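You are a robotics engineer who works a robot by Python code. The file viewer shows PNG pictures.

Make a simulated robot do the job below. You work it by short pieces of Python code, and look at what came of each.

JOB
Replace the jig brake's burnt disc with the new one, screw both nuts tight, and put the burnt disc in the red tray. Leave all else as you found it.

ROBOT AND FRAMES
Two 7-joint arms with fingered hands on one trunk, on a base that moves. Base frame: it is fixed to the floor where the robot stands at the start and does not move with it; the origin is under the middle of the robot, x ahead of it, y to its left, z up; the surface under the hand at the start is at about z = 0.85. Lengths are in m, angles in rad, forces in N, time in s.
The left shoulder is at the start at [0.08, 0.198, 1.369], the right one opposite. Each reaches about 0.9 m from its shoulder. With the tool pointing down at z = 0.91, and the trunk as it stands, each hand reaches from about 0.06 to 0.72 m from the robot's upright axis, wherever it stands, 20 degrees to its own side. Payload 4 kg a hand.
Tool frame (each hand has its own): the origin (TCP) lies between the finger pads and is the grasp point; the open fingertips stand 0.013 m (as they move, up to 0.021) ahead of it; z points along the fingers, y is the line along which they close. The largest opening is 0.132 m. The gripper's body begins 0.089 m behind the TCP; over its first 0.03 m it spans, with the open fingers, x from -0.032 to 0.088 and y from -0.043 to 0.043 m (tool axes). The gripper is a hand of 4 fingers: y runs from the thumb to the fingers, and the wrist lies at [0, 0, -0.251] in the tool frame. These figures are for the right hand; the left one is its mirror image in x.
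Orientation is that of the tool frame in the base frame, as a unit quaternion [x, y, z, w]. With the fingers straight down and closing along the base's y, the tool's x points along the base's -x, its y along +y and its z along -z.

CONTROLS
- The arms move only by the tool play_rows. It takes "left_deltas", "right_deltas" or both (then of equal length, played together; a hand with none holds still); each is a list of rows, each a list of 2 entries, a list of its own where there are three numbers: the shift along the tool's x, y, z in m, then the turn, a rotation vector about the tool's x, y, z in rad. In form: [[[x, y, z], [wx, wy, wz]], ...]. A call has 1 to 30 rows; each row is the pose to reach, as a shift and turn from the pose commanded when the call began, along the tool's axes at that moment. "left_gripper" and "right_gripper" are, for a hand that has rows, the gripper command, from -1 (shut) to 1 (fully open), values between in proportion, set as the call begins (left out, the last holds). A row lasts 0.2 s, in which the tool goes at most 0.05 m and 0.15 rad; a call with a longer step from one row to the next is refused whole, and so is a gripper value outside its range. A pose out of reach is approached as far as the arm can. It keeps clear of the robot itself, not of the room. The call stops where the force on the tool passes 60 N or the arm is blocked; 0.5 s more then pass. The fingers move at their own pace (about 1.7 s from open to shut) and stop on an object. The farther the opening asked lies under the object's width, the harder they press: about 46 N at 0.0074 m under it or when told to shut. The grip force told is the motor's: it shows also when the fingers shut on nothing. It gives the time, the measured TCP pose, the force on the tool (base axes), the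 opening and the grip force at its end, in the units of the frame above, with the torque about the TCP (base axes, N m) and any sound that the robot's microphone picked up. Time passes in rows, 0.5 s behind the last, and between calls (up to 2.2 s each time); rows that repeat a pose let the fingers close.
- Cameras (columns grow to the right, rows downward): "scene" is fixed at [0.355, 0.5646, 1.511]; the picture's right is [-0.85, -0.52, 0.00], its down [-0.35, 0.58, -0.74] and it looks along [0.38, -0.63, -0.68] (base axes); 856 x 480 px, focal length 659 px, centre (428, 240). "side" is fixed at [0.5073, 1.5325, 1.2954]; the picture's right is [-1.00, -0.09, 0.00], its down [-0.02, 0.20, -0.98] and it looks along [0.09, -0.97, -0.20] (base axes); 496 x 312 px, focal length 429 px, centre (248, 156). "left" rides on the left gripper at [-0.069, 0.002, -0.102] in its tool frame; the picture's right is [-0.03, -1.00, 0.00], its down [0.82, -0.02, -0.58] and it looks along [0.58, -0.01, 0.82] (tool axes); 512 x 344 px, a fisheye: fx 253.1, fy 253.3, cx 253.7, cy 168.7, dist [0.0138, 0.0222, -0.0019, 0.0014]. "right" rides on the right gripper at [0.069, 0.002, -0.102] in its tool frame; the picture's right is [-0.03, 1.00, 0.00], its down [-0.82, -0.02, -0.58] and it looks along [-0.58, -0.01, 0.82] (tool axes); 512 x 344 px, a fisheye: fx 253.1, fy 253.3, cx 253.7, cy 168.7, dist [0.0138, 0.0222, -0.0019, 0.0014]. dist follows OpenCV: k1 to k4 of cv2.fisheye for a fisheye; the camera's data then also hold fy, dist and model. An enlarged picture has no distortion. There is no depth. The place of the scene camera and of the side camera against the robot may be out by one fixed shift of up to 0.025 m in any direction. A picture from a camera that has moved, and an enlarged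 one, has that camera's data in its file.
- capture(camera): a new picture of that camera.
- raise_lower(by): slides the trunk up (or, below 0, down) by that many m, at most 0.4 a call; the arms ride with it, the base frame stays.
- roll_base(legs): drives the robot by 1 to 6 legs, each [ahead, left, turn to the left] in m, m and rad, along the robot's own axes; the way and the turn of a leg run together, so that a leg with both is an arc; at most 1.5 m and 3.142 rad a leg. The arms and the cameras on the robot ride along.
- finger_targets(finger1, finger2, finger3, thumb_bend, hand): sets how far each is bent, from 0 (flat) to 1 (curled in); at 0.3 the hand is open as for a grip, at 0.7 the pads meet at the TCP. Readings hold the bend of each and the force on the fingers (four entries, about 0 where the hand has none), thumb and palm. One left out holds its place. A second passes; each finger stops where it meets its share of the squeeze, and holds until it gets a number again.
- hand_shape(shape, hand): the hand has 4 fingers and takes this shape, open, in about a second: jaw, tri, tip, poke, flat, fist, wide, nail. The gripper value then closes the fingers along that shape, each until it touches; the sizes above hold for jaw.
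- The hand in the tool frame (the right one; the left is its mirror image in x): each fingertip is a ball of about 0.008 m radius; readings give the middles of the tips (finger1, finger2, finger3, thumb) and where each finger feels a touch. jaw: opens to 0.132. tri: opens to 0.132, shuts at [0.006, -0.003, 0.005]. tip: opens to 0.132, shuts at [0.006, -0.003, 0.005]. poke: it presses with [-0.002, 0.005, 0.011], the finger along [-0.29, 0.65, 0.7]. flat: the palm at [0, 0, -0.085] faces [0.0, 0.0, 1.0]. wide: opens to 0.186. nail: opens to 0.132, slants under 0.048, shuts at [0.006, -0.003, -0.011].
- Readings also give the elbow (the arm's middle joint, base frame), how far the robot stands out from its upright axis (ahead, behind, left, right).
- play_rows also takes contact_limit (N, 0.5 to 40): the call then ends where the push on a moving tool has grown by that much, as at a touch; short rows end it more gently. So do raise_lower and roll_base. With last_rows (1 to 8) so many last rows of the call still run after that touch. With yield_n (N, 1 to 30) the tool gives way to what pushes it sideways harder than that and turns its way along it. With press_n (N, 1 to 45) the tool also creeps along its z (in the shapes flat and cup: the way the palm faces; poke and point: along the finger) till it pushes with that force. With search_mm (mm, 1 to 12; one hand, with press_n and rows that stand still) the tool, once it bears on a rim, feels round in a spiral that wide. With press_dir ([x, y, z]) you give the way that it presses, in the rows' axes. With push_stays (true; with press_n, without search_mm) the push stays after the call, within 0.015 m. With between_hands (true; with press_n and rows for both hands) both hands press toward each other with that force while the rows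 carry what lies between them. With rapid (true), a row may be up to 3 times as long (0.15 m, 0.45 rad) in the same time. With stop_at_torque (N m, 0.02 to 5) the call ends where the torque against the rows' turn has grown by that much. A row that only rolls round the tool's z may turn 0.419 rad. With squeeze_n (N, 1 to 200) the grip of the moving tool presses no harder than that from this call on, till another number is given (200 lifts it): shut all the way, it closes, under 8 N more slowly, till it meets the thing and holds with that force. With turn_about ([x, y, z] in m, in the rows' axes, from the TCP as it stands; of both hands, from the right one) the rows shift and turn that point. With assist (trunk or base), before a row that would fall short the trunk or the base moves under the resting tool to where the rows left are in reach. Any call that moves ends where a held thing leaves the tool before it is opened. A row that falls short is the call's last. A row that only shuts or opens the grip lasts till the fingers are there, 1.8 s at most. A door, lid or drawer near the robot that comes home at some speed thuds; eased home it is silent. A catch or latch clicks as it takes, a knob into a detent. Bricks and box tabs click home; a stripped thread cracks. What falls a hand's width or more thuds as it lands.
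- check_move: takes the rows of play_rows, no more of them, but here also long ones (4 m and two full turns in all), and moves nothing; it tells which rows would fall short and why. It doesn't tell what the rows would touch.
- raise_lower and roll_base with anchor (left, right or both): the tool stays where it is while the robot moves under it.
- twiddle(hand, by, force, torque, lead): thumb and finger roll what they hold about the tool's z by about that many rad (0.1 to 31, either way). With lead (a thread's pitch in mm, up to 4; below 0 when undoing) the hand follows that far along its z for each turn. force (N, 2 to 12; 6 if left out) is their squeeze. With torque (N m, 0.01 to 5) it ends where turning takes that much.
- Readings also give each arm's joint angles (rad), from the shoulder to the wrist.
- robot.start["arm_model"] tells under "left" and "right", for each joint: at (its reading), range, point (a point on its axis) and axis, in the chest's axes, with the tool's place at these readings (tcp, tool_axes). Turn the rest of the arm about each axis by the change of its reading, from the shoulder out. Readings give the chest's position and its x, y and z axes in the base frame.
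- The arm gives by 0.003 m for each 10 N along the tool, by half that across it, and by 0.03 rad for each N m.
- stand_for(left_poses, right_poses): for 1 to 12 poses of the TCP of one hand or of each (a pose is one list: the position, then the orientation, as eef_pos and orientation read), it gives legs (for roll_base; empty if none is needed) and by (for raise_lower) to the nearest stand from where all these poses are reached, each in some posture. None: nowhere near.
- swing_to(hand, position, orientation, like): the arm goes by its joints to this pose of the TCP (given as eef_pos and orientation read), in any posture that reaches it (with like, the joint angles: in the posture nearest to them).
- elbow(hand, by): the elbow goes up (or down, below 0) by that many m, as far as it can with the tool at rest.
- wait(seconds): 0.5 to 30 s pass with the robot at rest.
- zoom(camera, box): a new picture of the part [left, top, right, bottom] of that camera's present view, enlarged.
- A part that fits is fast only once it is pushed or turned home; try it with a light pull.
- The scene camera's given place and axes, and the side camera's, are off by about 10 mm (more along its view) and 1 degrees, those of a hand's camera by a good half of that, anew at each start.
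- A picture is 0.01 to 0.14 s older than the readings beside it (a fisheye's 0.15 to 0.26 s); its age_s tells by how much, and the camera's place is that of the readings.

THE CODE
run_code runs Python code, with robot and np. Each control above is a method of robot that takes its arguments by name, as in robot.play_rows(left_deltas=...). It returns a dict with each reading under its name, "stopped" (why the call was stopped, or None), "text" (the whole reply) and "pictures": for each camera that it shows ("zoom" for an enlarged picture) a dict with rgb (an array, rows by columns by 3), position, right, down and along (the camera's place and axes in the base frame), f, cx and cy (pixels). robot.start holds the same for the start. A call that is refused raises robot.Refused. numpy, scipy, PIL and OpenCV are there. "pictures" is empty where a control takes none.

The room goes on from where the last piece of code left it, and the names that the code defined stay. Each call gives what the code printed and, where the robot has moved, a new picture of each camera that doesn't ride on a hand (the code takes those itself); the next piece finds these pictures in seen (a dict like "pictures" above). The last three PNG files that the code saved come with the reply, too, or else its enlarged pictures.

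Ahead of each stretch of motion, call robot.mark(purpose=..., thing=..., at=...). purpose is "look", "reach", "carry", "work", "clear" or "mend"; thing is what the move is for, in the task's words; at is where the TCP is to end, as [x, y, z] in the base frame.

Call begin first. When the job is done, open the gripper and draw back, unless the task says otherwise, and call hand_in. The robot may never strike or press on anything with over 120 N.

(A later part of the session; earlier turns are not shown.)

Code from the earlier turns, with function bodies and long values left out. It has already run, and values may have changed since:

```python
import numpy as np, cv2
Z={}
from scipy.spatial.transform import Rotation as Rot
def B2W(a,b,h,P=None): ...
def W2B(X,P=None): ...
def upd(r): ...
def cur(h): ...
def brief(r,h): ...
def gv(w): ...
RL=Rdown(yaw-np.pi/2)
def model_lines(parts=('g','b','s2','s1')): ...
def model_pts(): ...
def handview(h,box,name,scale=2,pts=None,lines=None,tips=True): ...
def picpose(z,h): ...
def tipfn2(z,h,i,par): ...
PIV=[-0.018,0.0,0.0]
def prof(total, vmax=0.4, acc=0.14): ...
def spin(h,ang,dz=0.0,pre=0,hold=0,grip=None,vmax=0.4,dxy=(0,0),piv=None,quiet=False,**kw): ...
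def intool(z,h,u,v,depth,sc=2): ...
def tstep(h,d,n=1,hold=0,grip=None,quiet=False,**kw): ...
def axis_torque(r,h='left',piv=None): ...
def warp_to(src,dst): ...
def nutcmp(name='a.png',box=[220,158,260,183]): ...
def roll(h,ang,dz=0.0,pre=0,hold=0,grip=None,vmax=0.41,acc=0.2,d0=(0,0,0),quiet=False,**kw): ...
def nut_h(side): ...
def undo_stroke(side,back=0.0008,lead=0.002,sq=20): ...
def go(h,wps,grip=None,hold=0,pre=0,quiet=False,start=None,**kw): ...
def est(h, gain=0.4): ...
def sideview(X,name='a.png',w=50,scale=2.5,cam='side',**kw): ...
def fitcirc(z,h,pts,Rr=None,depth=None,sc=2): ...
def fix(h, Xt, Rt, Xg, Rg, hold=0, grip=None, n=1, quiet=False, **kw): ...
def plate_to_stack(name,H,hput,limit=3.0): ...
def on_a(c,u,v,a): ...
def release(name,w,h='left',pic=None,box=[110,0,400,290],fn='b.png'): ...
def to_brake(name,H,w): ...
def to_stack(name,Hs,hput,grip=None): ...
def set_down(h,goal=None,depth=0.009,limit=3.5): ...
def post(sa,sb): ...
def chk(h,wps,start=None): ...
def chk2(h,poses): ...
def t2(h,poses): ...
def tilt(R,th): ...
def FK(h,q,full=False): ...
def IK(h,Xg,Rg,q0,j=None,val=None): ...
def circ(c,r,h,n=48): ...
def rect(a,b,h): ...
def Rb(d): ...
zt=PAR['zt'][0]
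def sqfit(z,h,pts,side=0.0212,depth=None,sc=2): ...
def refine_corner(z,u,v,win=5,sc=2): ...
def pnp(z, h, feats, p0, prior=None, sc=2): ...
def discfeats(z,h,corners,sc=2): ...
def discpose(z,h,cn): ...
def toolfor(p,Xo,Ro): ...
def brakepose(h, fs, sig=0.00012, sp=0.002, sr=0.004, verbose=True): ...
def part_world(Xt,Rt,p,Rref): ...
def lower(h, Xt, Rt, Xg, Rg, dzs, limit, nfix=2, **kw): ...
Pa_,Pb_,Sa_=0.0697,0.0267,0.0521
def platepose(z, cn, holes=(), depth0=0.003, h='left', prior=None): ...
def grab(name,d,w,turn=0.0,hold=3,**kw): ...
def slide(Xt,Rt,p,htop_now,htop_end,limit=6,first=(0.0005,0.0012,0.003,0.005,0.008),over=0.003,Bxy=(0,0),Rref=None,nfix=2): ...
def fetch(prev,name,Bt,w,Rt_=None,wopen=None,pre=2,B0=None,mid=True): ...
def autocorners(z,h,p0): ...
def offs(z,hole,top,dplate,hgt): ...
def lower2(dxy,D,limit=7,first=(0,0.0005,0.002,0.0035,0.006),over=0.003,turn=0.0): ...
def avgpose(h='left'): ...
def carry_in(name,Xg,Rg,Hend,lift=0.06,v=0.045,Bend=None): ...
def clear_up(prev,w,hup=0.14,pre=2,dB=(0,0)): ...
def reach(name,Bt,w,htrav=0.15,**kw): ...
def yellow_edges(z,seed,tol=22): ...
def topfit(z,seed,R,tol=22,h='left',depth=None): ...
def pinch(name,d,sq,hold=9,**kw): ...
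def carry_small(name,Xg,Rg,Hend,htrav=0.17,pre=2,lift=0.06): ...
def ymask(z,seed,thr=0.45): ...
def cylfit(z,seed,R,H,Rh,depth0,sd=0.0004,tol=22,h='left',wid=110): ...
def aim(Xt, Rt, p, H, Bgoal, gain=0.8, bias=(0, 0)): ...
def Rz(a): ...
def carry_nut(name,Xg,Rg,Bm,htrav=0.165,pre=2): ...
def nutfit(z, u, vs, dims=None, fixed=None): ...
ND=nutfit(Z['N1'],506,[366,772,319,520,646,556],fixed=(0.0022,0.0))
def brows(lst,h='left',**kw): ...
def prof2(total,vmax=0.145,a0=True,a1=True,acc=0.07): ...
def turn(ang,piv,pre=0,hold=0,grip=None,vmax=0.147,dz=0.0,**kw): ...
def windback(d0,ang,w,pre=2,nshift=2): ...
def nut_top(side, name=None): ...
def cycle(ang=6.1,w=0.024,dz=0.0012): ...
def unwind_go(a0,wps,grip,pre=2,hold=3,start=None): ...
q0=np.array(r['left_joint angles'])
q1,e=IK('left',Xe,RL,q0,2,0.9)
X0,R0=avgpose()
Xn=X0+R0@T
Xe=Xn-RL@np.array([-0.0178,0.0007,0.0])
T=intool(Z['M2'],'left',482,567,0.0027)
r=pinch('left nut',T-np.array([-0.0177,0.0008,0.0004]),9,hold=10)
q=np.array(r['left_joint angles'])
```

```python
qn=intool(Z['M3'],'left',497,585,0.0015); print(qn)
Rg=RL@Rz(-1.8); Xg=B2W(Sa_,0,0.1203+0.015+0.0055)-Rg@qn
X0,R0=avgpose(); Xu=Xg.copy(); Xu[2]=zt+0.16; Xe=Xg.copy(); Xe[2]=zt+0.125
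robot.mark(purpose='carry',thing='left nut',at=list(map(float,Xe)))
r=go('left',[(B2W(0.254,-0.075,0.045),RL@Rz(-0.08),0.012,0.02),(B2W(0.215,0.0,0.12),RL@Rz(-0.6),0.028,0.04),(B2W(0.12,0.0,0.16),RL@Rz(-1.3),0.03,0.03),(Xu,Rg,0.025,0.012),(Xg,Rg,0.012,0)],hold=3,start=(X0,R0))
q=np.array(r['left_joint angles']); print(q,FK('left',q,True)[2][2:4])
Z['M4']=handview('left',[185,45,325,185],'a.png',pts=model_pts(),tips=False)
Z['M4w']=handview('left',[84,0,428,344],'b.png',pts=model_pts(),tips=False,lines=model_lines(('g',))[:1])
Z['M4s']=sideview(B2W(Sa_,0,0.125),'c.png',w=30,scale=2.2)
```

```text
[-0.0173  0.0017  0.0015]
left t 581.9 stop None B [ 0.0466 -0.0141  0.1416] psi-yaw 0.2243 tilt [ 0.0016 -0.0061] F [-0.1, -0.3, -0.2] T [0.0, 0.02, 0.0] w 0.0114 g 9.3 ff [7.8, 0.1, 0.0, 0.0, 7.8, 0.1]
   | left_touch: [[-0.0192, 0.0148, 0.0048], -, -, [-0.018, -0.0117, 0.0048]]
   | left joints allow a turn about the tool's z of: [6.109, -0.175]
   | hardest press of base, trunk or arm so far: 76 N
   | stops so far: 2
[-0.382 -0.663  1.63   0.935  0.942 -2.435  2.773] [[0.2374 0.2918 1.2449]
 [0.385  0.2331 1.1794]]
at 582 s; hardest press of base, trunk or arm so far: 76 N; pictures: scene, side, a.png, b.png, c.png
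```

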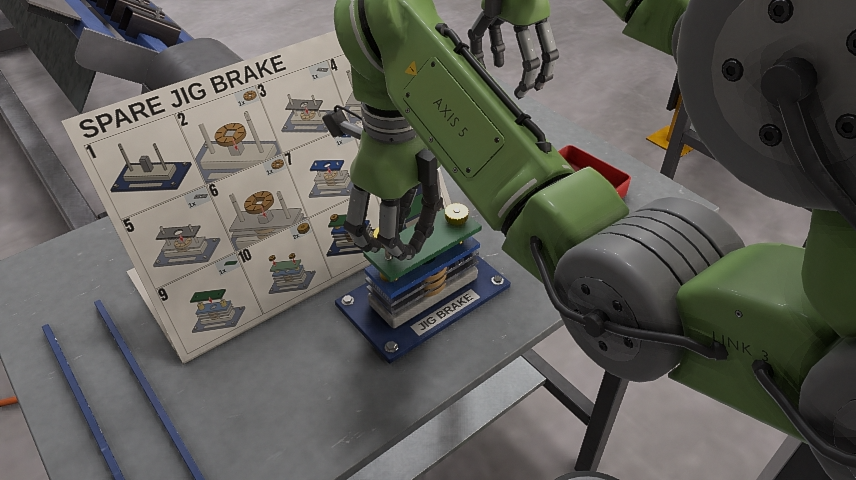

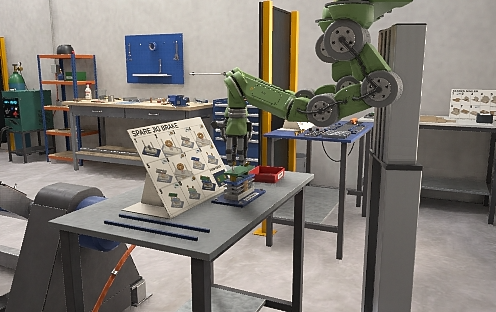

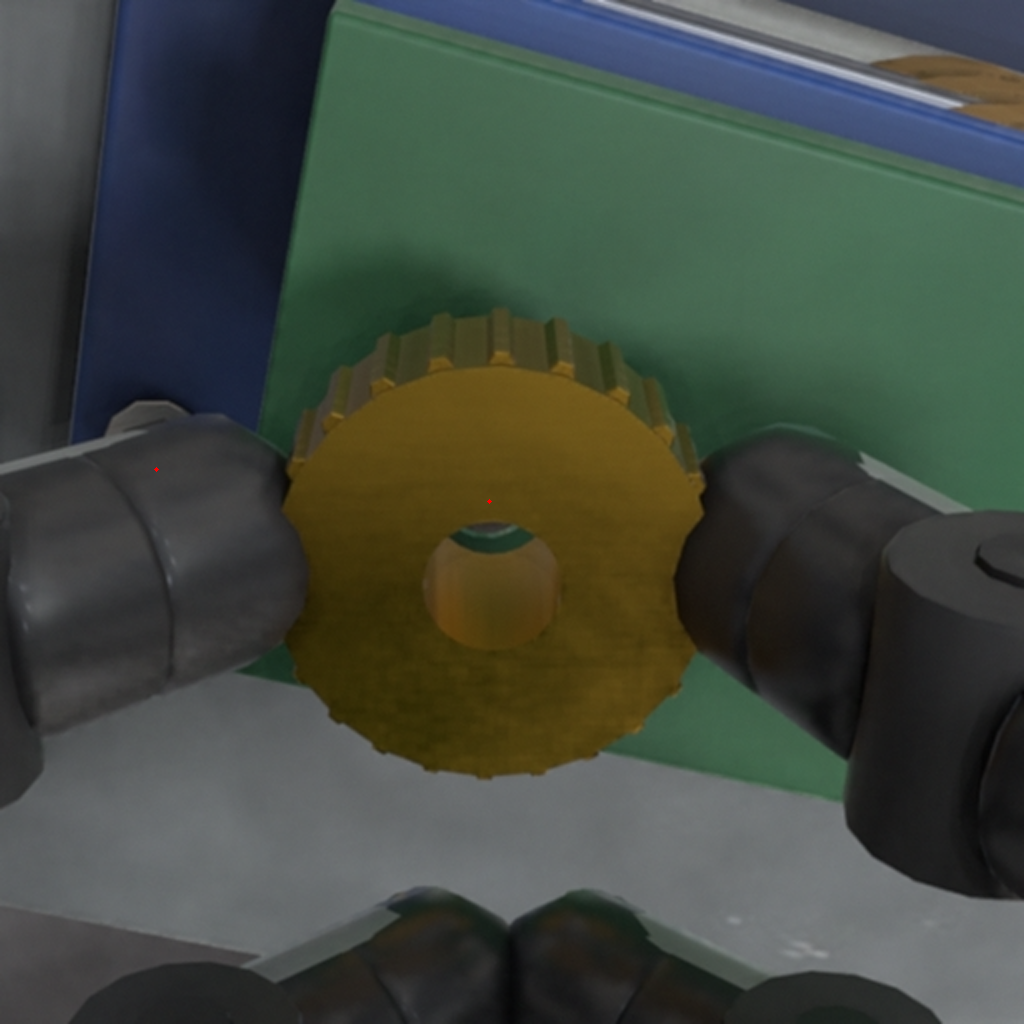

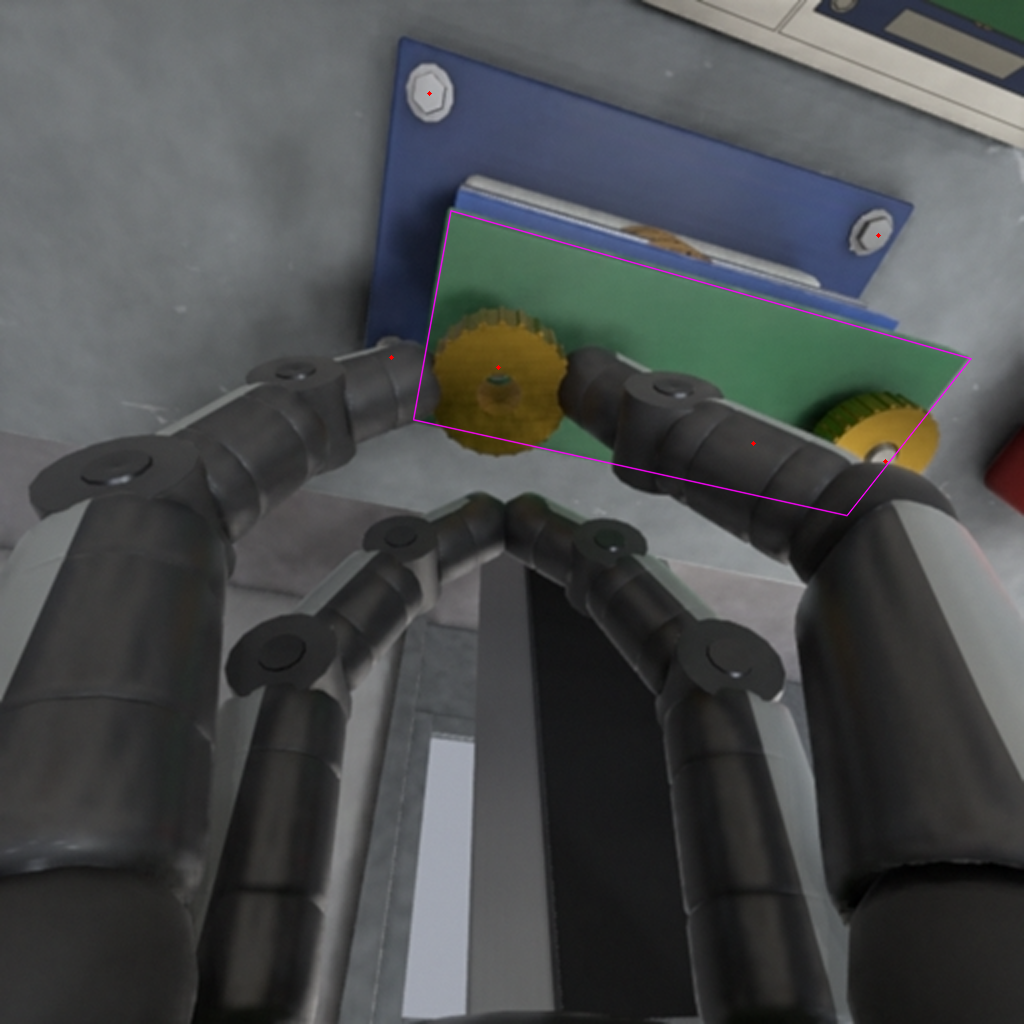

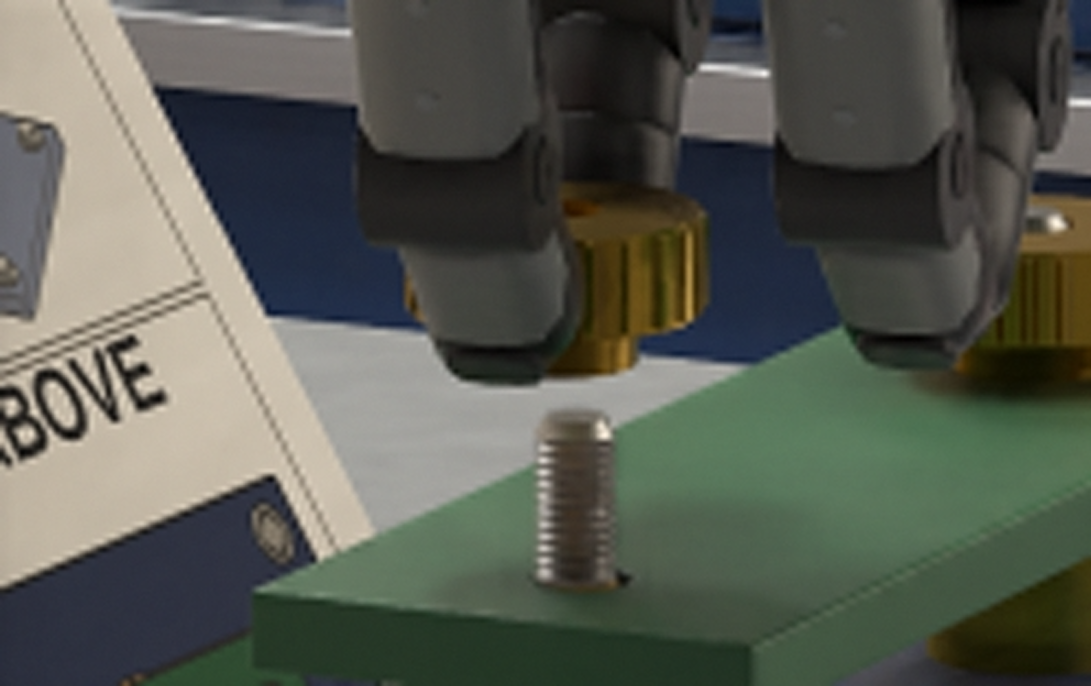

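```python
print(PIV, ND)
X,Rm=avgpose(); print(W2B(X)); print(W2B(X+Rm@np.array([-0.0173,0.002,0.0015])))
z=handview('left',[185,45,325,185],'a.png')
z2=sideview(B2W(Sa_,0,0.125),'b.png',w=30,scale=2.2)
```

```text
[-0.018, 0.0, 0.0] [0.0138 0.0043 0.0095 0.0144]
[ 0.0467 -0.014   0.1417]
[0.0525 0.0024 0.1402]
at 582 s; hardest press of base, trunk or arm so far: 76 N; pictures: a.png, b.png
```

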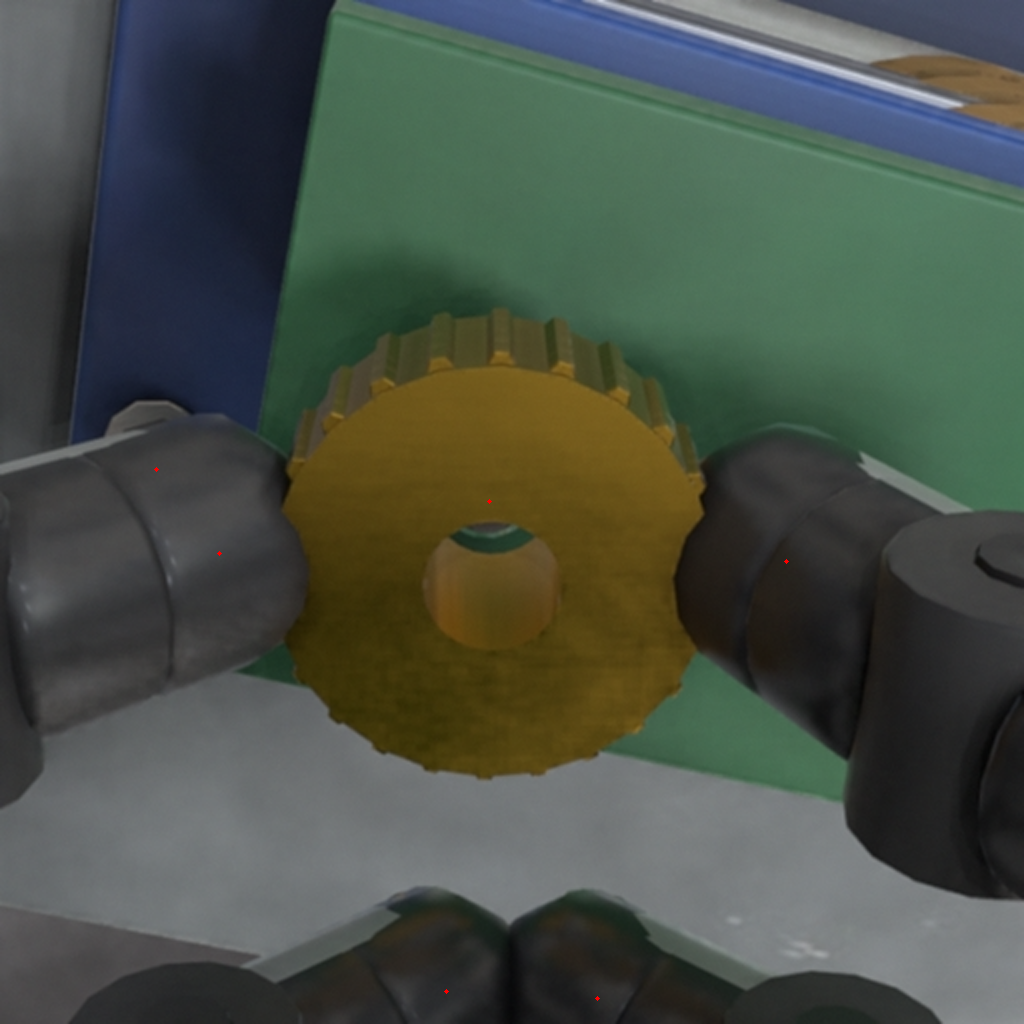

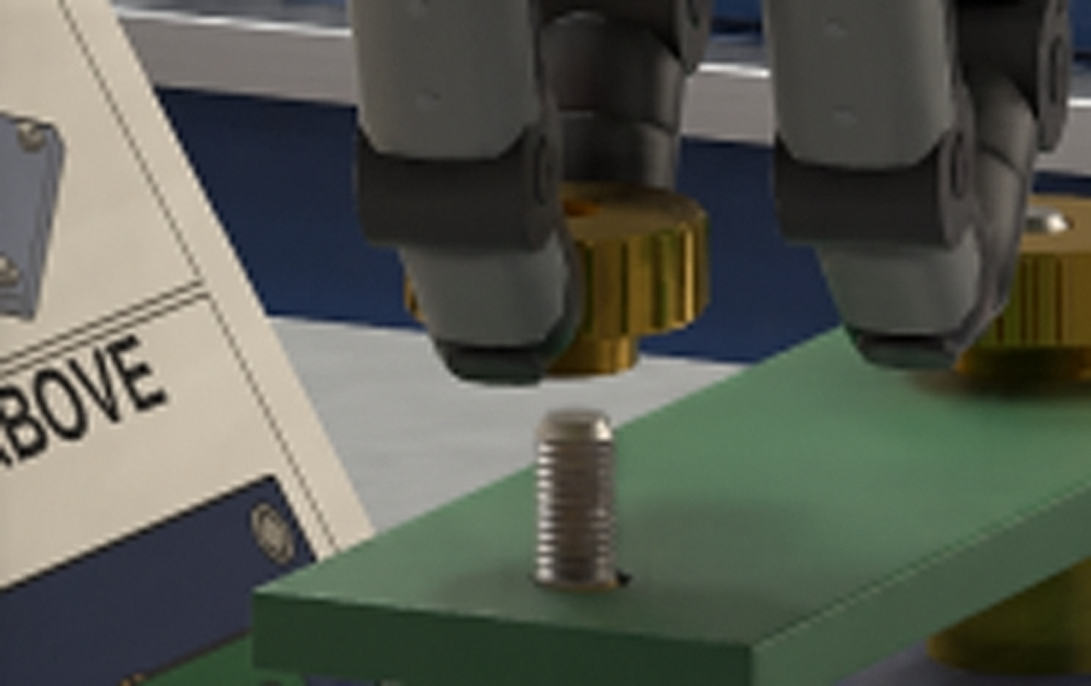

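```python
robot.mark(purpose='carry',thing='left nut',at=list(map(float,B2W(0.0465,-0.0162,0.126))))
r=brows([(-0.1,-1.2,0.3),(-0.15,-2.15,1.0),(-0.15,-2.15,2.5)]+[(-0.15,-2.15,d) for d in (4.5,6.5,9,11.5,13.5,15,16.2,17.4,18.2)],contact_limit=4)
Z['M5']=handview('left',[185,45,325,185],'a.png')
Z['M5s']=sideview(B2W(Sa_,0,0.12),'b.png',w=30,scale=2.2)
```

```text
left t 584.6 stop None B [ 0.0467 -0.0158  0.1254] psi-yaw 0.2223 tilt [ 0.0035 -0.0082] F [2.3, -0.3, 0.5] T [-0.01, -0.04, 0.03] w 0.0114 g 8.9 ff [8.3, 0.1, 0.0, 0.0, 8.0, 0.0]
   | left_touch: [[-0.0184, 0.015, 0.0054], -, -, [-0.0175, -0.0111, 0.005]]
   | left joints allow a turn about the tool's z of: [6.109, -0.175]
   | hardest press of base, trunk or arm so far: 76 N
   | stops so far: 2
at 585 s; hardest press of base, trunk or arm so far: 76 N; pictures: scene, side, a.png, b.png
```

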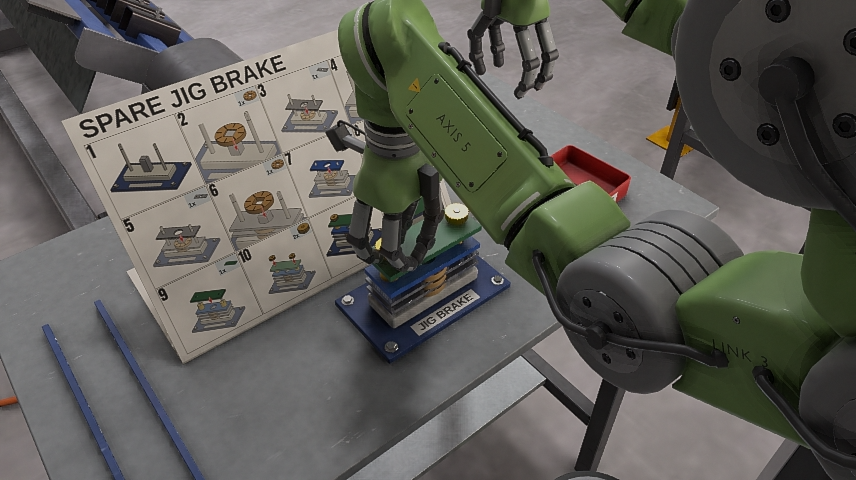

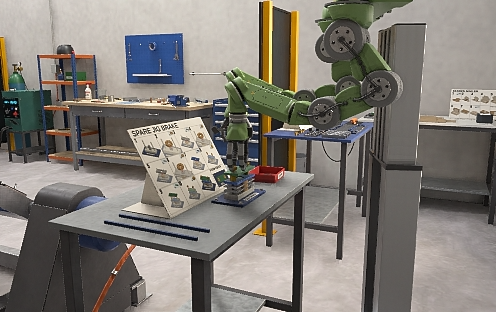

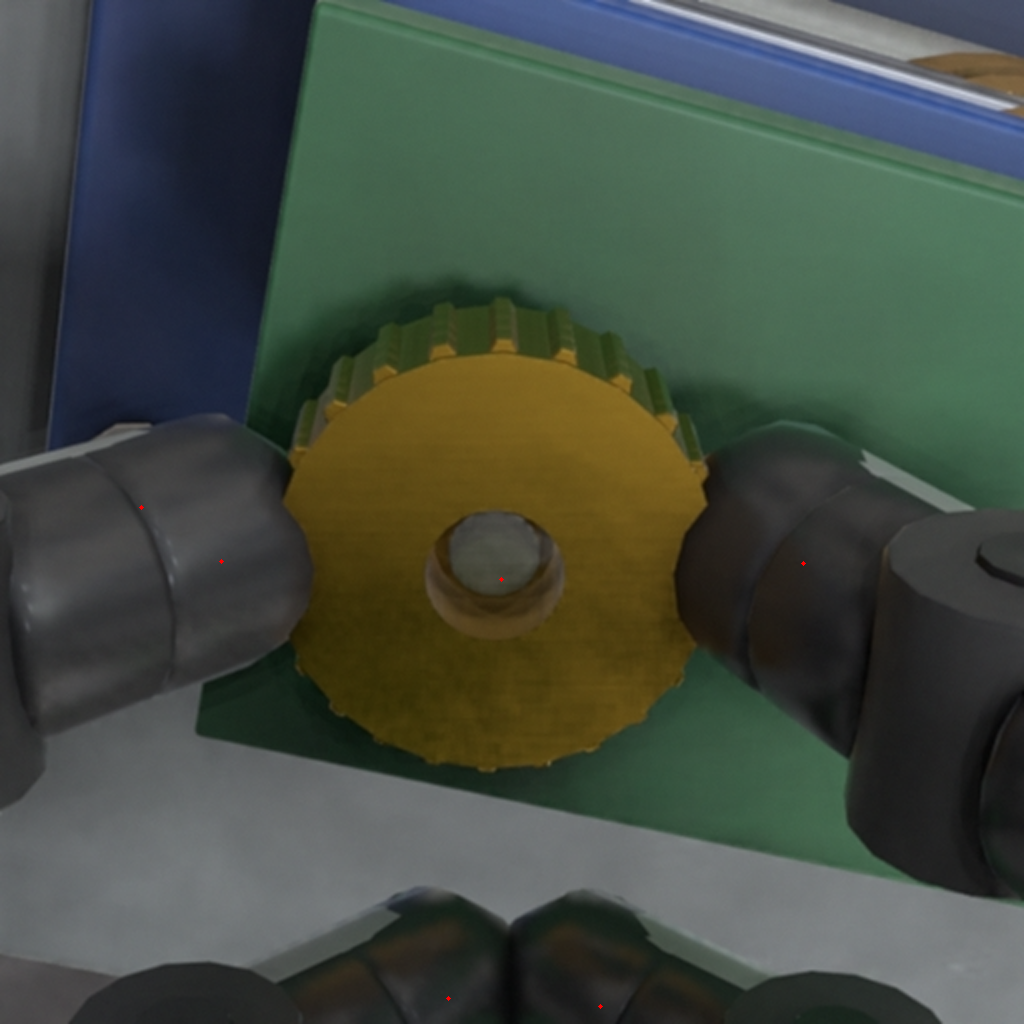

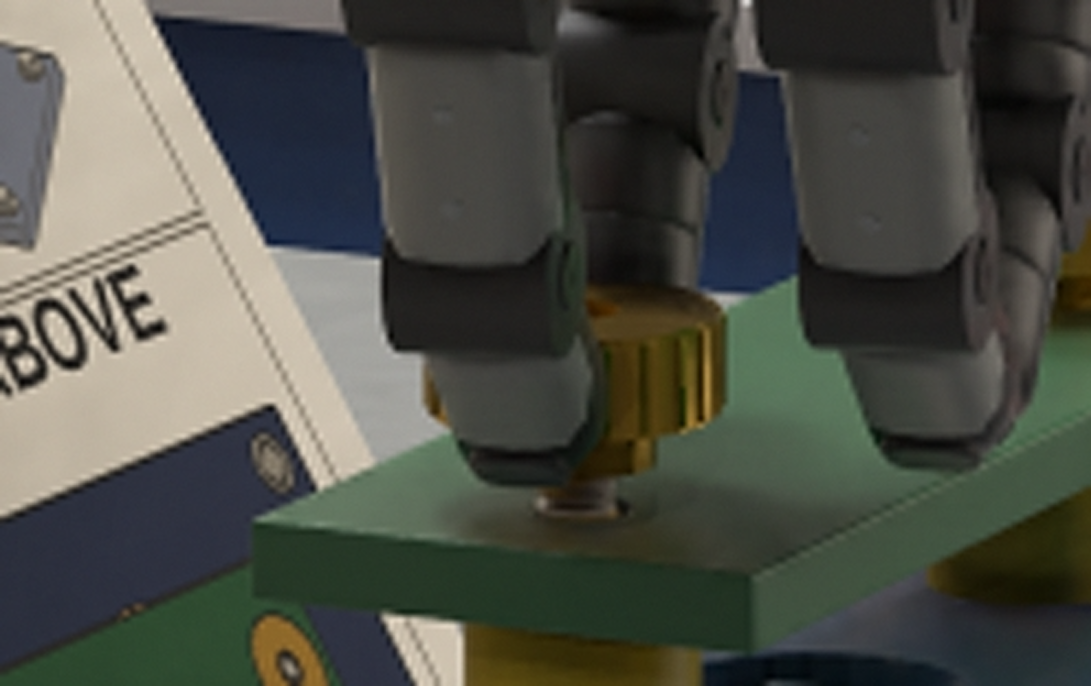

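```python
nutfit(Z['M5'],495,[353,767,306,511,638,None],ND)
print(intool(Z['M5'],'left',495,574,0.0008))
X,Rm=avgpose(); print(W2B(X), Rm.T@np.array([2.3,-0.3,0.5]))
r=robot.check_move(left_deltas=[[[0,0,0],[0,0,float(t)]] for t in prof2(4.15,0.147)],turn_about=[-0.0175,0.0015,0]) if False else None
print(len(prof2(4.15,0.147)))
```

```text
nut [-0.0182  0.0009 -0.0025] [ 0.3 -0.2 -0.  -0.7  0.6]
[-0.0183  0.0019  0.0008]
[ 0.047  -0.0156  0.1252] [-2.321  -0.0322 -0.4918]
30
at 585 s; hardest press of base, trunk or arm so far: 76 N; pictures: 779_zoom.png
```

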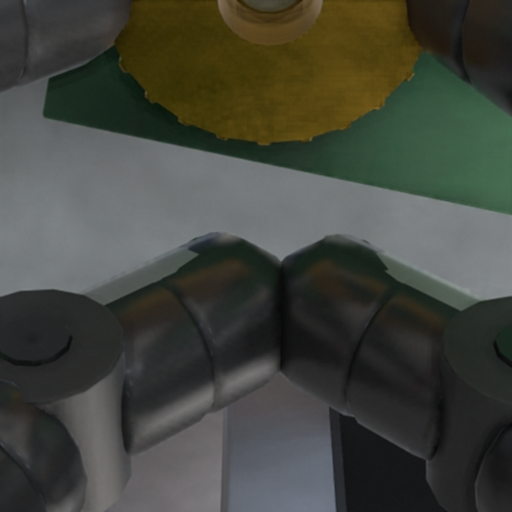

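```python
X0,R0=cur('left')
robot.mark(purpose='work',thing='left nut',at=list(map(float,B2W(0.0521,0,0.124))))
a=prof2(4.15,0.147); rs=[[[-0.0007*min(1,(i+1)/2),0.0001,0],[0,0,float(t)]] for i,t in enumerate(a)]
piv=[-0.0178,0.0016,0]
r=upd(robot.play_rows(left_deltas=rs,turn_about=piv,press_n=2)); brief(r,'left'); axis_torque(r,piv=piv)
Z['M6']=handview('left',[185,45,325,185],'a.png')
Z['M6s']=sideview(B2W(Sa_,0,0.12),'b.png',w=30,scale=2.2)
```

```text
left t 591.1 stop None B [0.0404 0.0134 0.1244] psi-yaw 2.3603 tilt [-0.0004 -0.0045] F [1.6, 0.1, 2.9] T [0.01, 0.02, 0.02] w 0.0114 g 9.0 ff [8.0, 0.0, 0.1, 0.0, 9.3, 0.0]
   | left_touch: [[-0.0192, 0.0155, 0.005], -, -, [-0.0185, -0.0123, 0.0051]]
   | left joints allow a turn about the tool's z of: [1.92, -4.363]
   | hardest press of base, trunk or arm so far: 76 N
   | stops so far: 2
  torque about stud 0.045 F tool [ 0.6 -1.5 -2.9]
at 591 s; hardest press of base, trunk or arm so far: 76 N; pictures: scene, side, a.png, b.png
```

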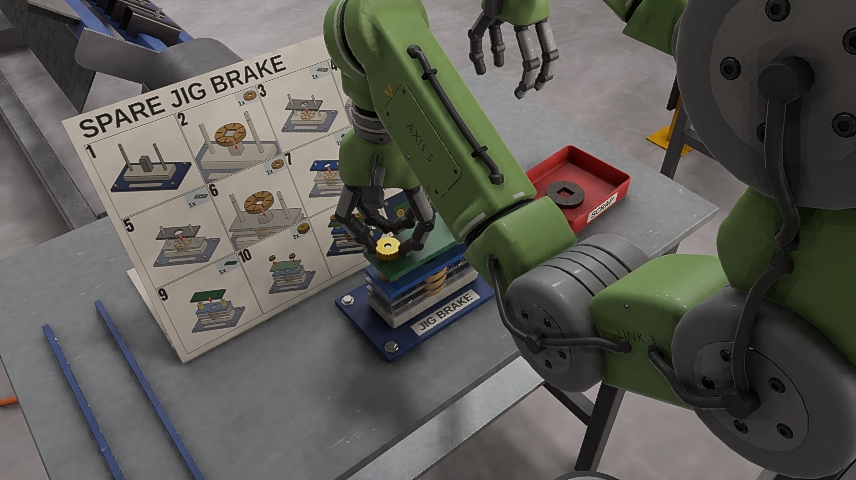

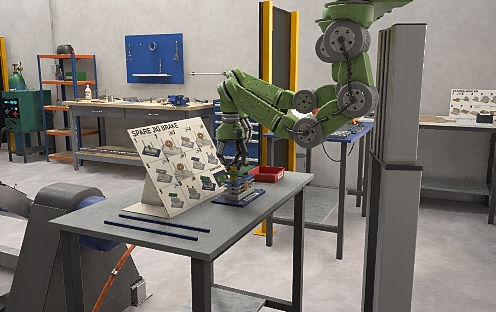

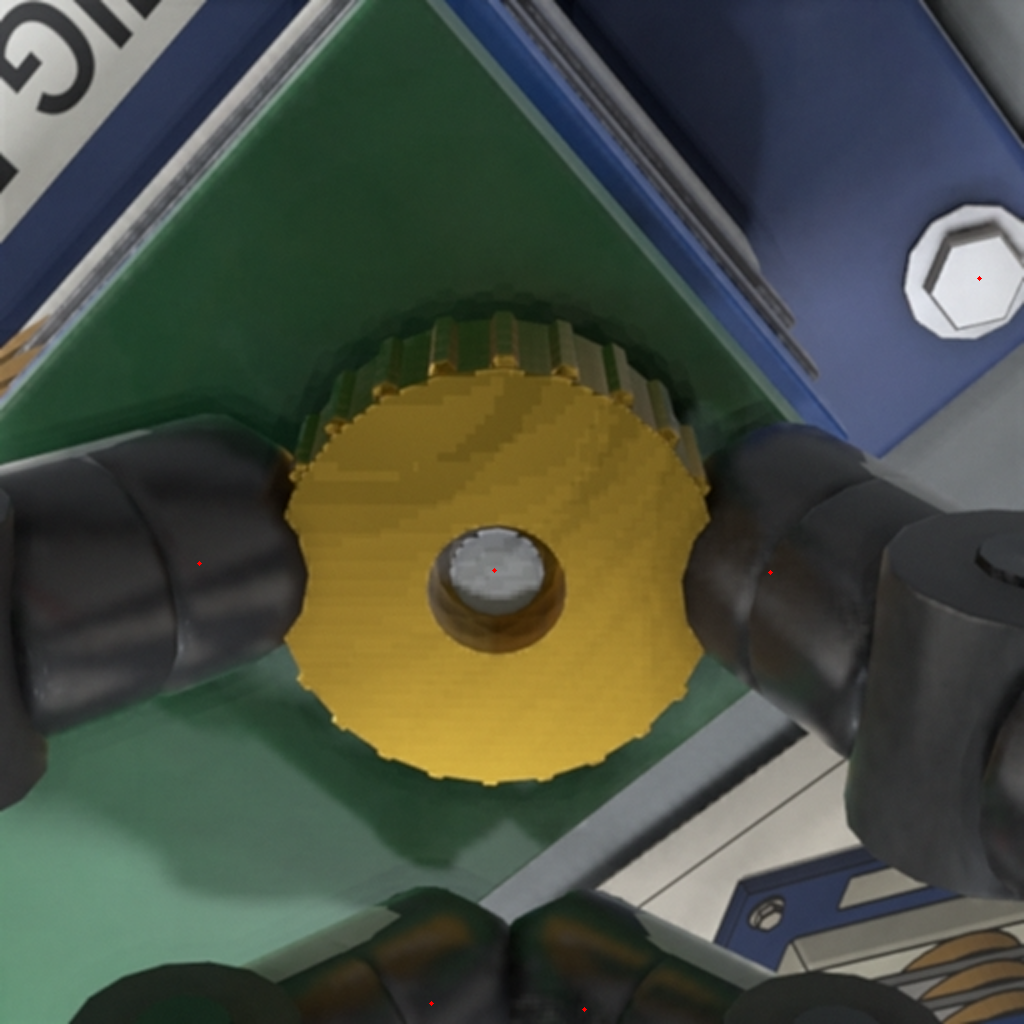

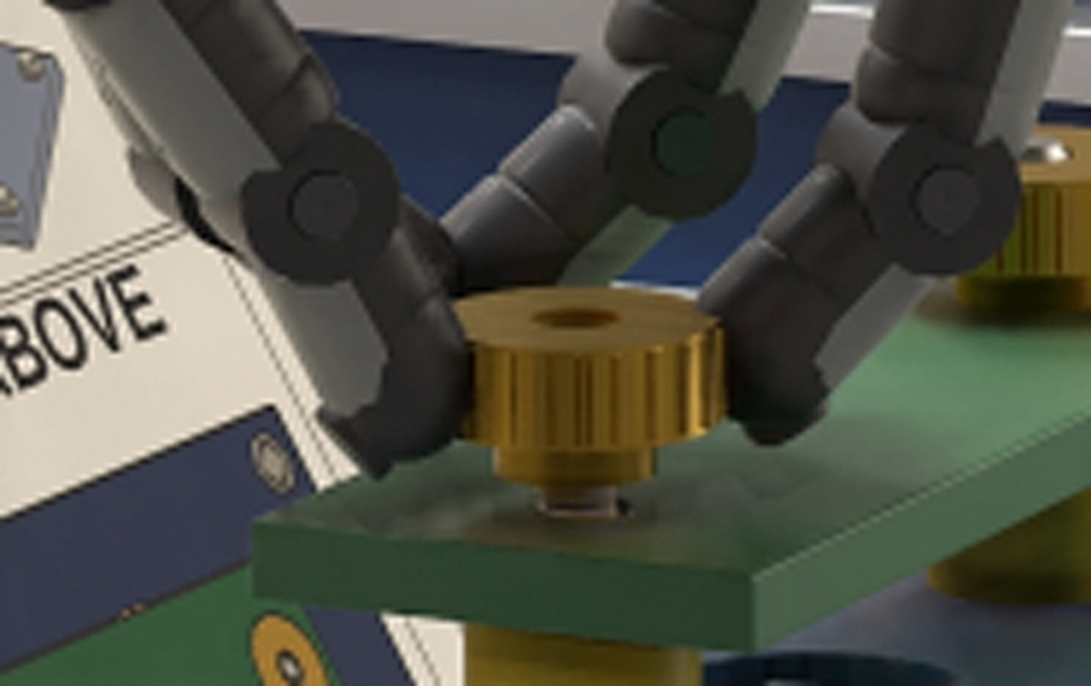

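```python
print(intool(Z['M6'],'left',497,589,0.0005))
r=turn(1.88,[-0.0174,0.0016,0],press_n=1.5)
Z['M7']=handview('left',[185,45,325,185],'a.png')
Z['M7s']=sideview(B2W(Sa_,0,0.12),'b.png',w=30,scale=2.2)
```

```text
[-0.0175  0.0017  0.0005]
left t 594.4 stop None B [ 0.042  -0.0138  0.1239] psi-yaw 0.4804 tilt [ 0.0003 -0.004 ] F [-1.1, 0.3, 2.1] T [0.01, -0.05, 0.01] w 0.0114 g 9.0 ff [9.0, 0.1, 0.1, 0.0, 8.3, 0.0]
   | left_touch: [[-0.0195, 0.0143, 0.0055], -, -, [-0.0183, -0.0113, 0.0045]]
   | left joints allow a turn about the tool's z of: [0.0, -6.283]
   | hardest press of base, trunk or arm so far: 76 N
   | stops so far: 2
  torque about stud 0.0 F tool [ 1.   0.4 -2.1]
at 594 s; hardest press of base, trunk or arm so far: 76 N; pictures: scene, side, a.png, b.png
```

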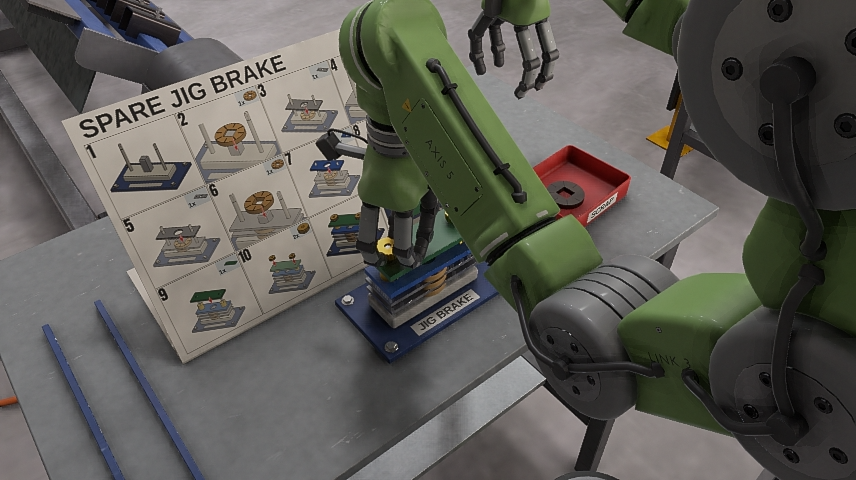

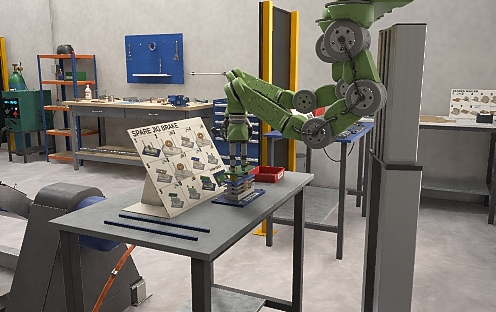

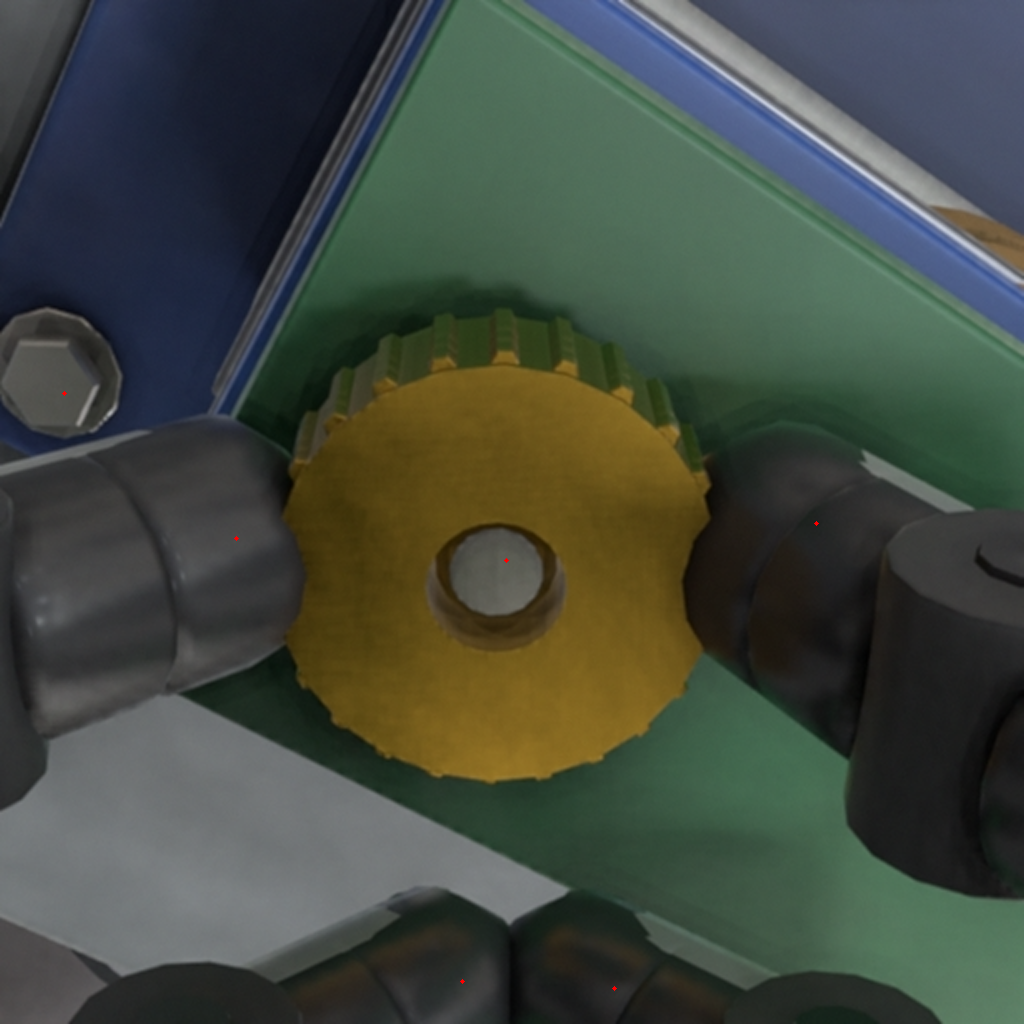

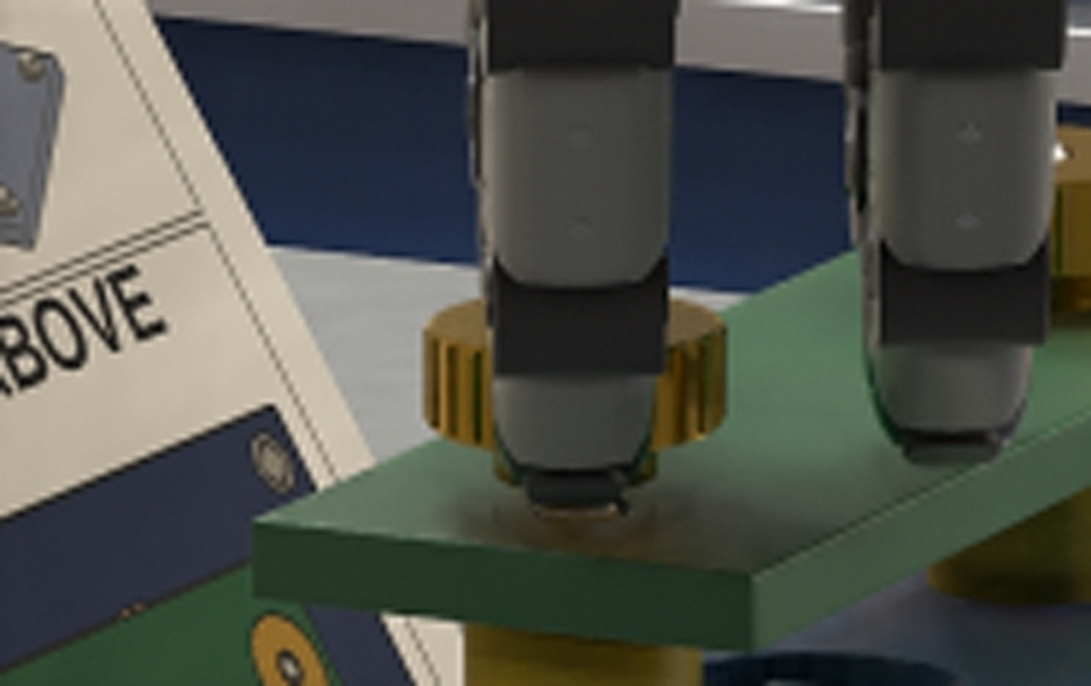

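```python
T=intool(Z['M7'],'left',497,587,0.0007); print(T)
robot.mark(purpose='work',thing='left nut',at=list(map(float,B2W(0.0521,0,0.1215))))
r=windback([T[0],T[1],0.0015],-6.1,0.037)
Z['M8']=handview('left',[185,75,325,215],'a.png')
Z['M8s']=sideview(B2W(Sa_,0,0.12),'b.png',w=30,scale=2.2)
```

```text
[-0.0175  0.0017  0.0007]
left t 600.0 stop None B [0.0516 0.0003 0.1215] psi-yaw 0.2984 tilt [-0.004  -0.0019] F [0.5, -0.5, 1.7] T [0.01, 0.0, 0.0] w 0.0359 g 0.1 ff [0.0, 0.0, 0.0, 0.0, 0.1, 0.0]
   | left joints allow a turn about the tool's z of: [6.109, -0.175]
   | hardest press of base, trunk or arm so far: 76 N
   | stops so far: 2
at 600 s; hardest press of base, trunk or arm so far: 76 N; pictures: scene, side, a.png, b.png
```

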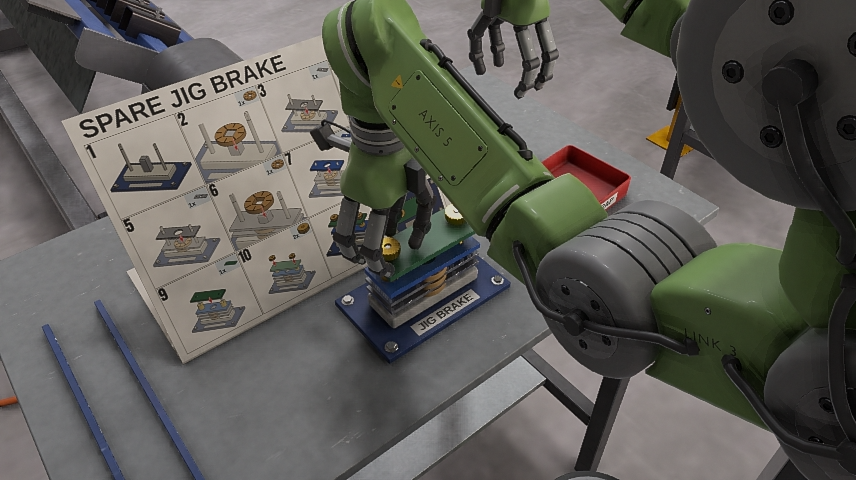

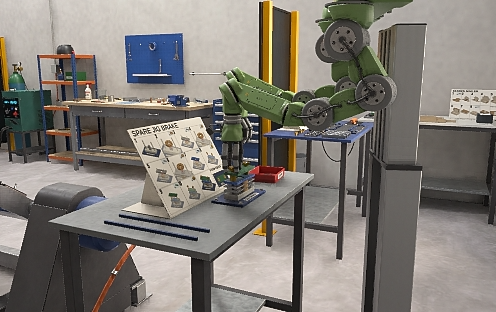

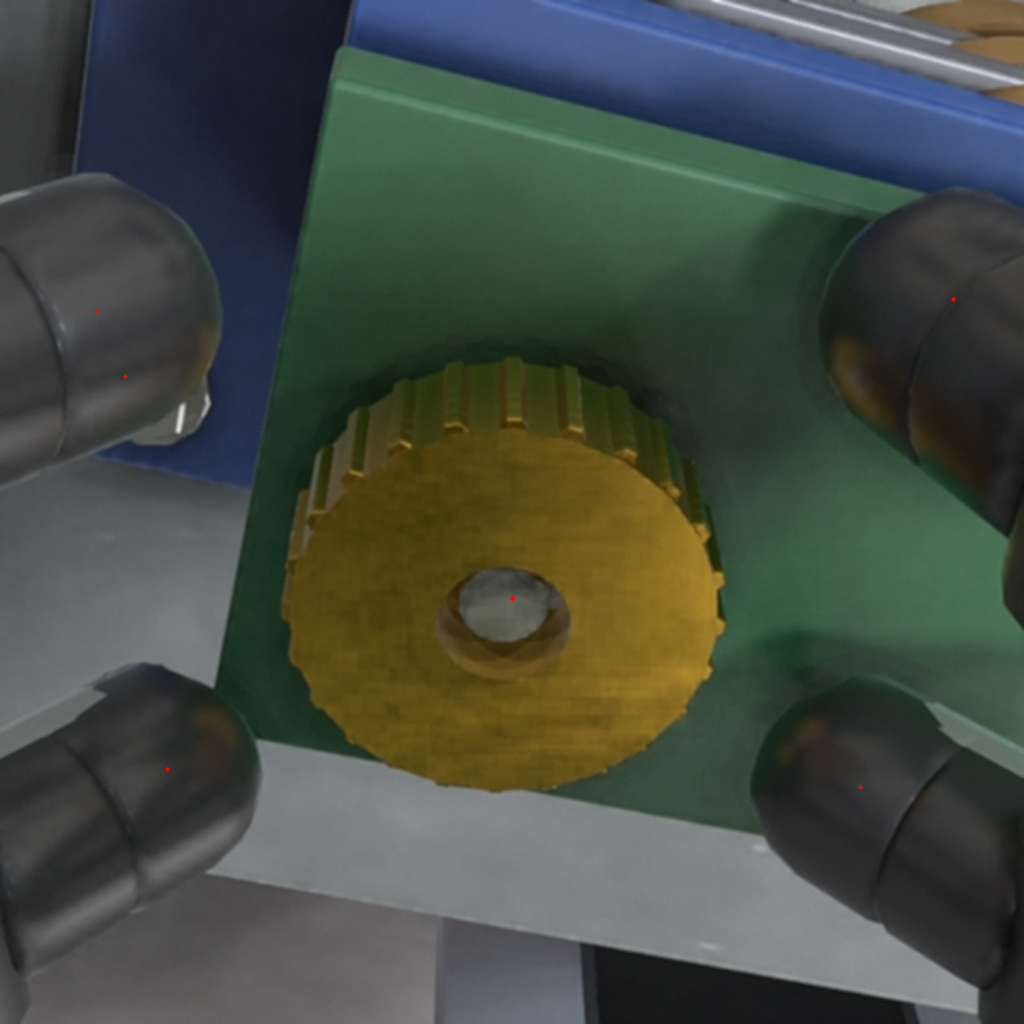

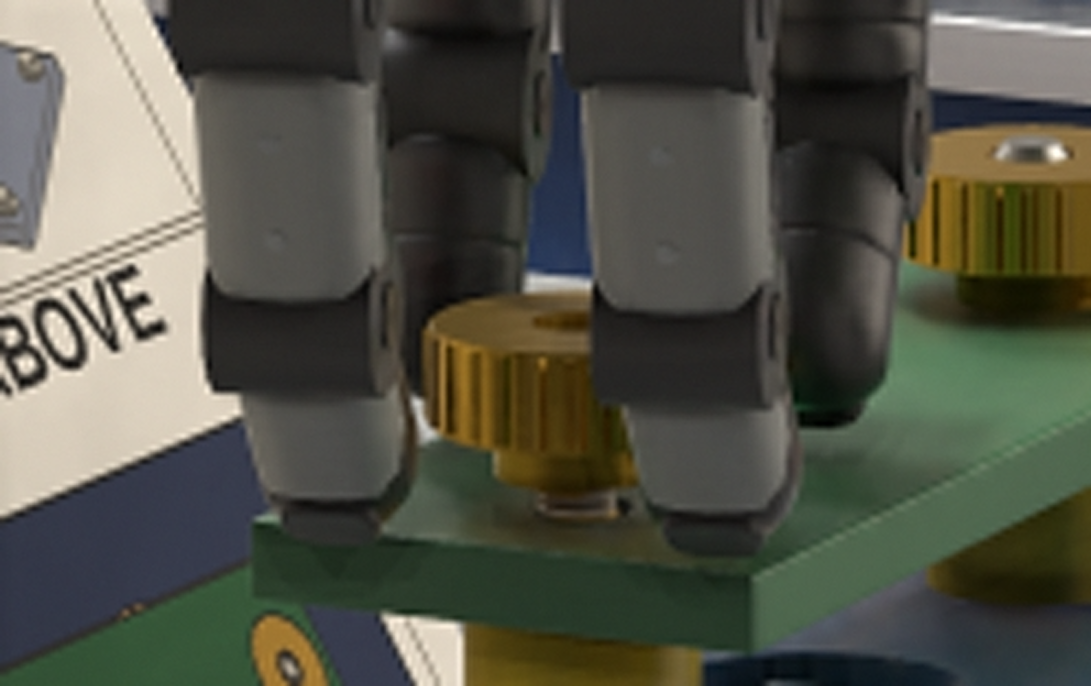

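```python
pts=[(505,433),(505,789),(289,615),(720,615),(350,487),(670,500),(345,730),(660,732)]
print(fitcirc(Z['M8'],'left',pts,Rr=0.0133))
print(intool(Z['M8'],'left',505,623,-0.0012))
print([k for k in Z.keys()][-30:])
X,Rm=avgpose(); print(W2B(X))
```

```text
(array([-0.0024,  0.0009, -0.0056]), np.float64(0.00017728416572064358))
[ 0.0004  0.0008 -0.0012]
['N2s', 'N3', 'N3s', 'N4', 'N4s', 'N5', 'N5s', 'N6', 'N6s', 'N7', 'N7s', 'N8s', 'N8', 'N9s', 'N9', 'M0', 'M1', 'M2', 'M3', 'M4', 'M4w', 'M4s', 'M5', 'M5s', 'M6', 'M6s', 'M7', 'M7s', 'M8', 'M8s']
[0.0518 0.0003 0.1217]
at 600 s; hardest press of base, trunk or arm so far: 76 N; pictures: 793_zoom.png
```

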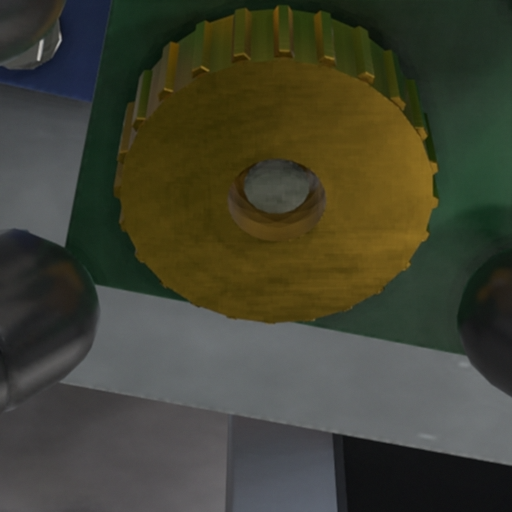

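```python
r=roll('left',6.1,dz=0.0012,pre=4,grip=-1,d0=(0.0003,0.0006,-0.0004),squeeze_n=20)
Z['M9']=handview('left',[185,75,325,215],'a.png')
Z['M9s']=sideview(B2W(Sa_,0,0.12),'b.png',w=30,scale=2.2)
```

```text
left t 605.7 stop None B [0.052  0.0007 0.1207] psi-yaw 0.4764 tilt [0. 0.] F [-2.0, -1.2, 0.8] T [-0.01, 0.0, 0.03] w 0.0004 g 16.0 ff [0.1, 0.0, 0.1, 0.1, 0.0, 0.1]
   | left joints allow a turn about the tool's z of: [0.0, -6.283]
   | hardest press of base, trunk or arm so far: 76 N
   | stops so far: 2
at 606 s; hardest press of base, trunk or arm so far: 76 N; pictures: scene, side, a.png, b.png
```

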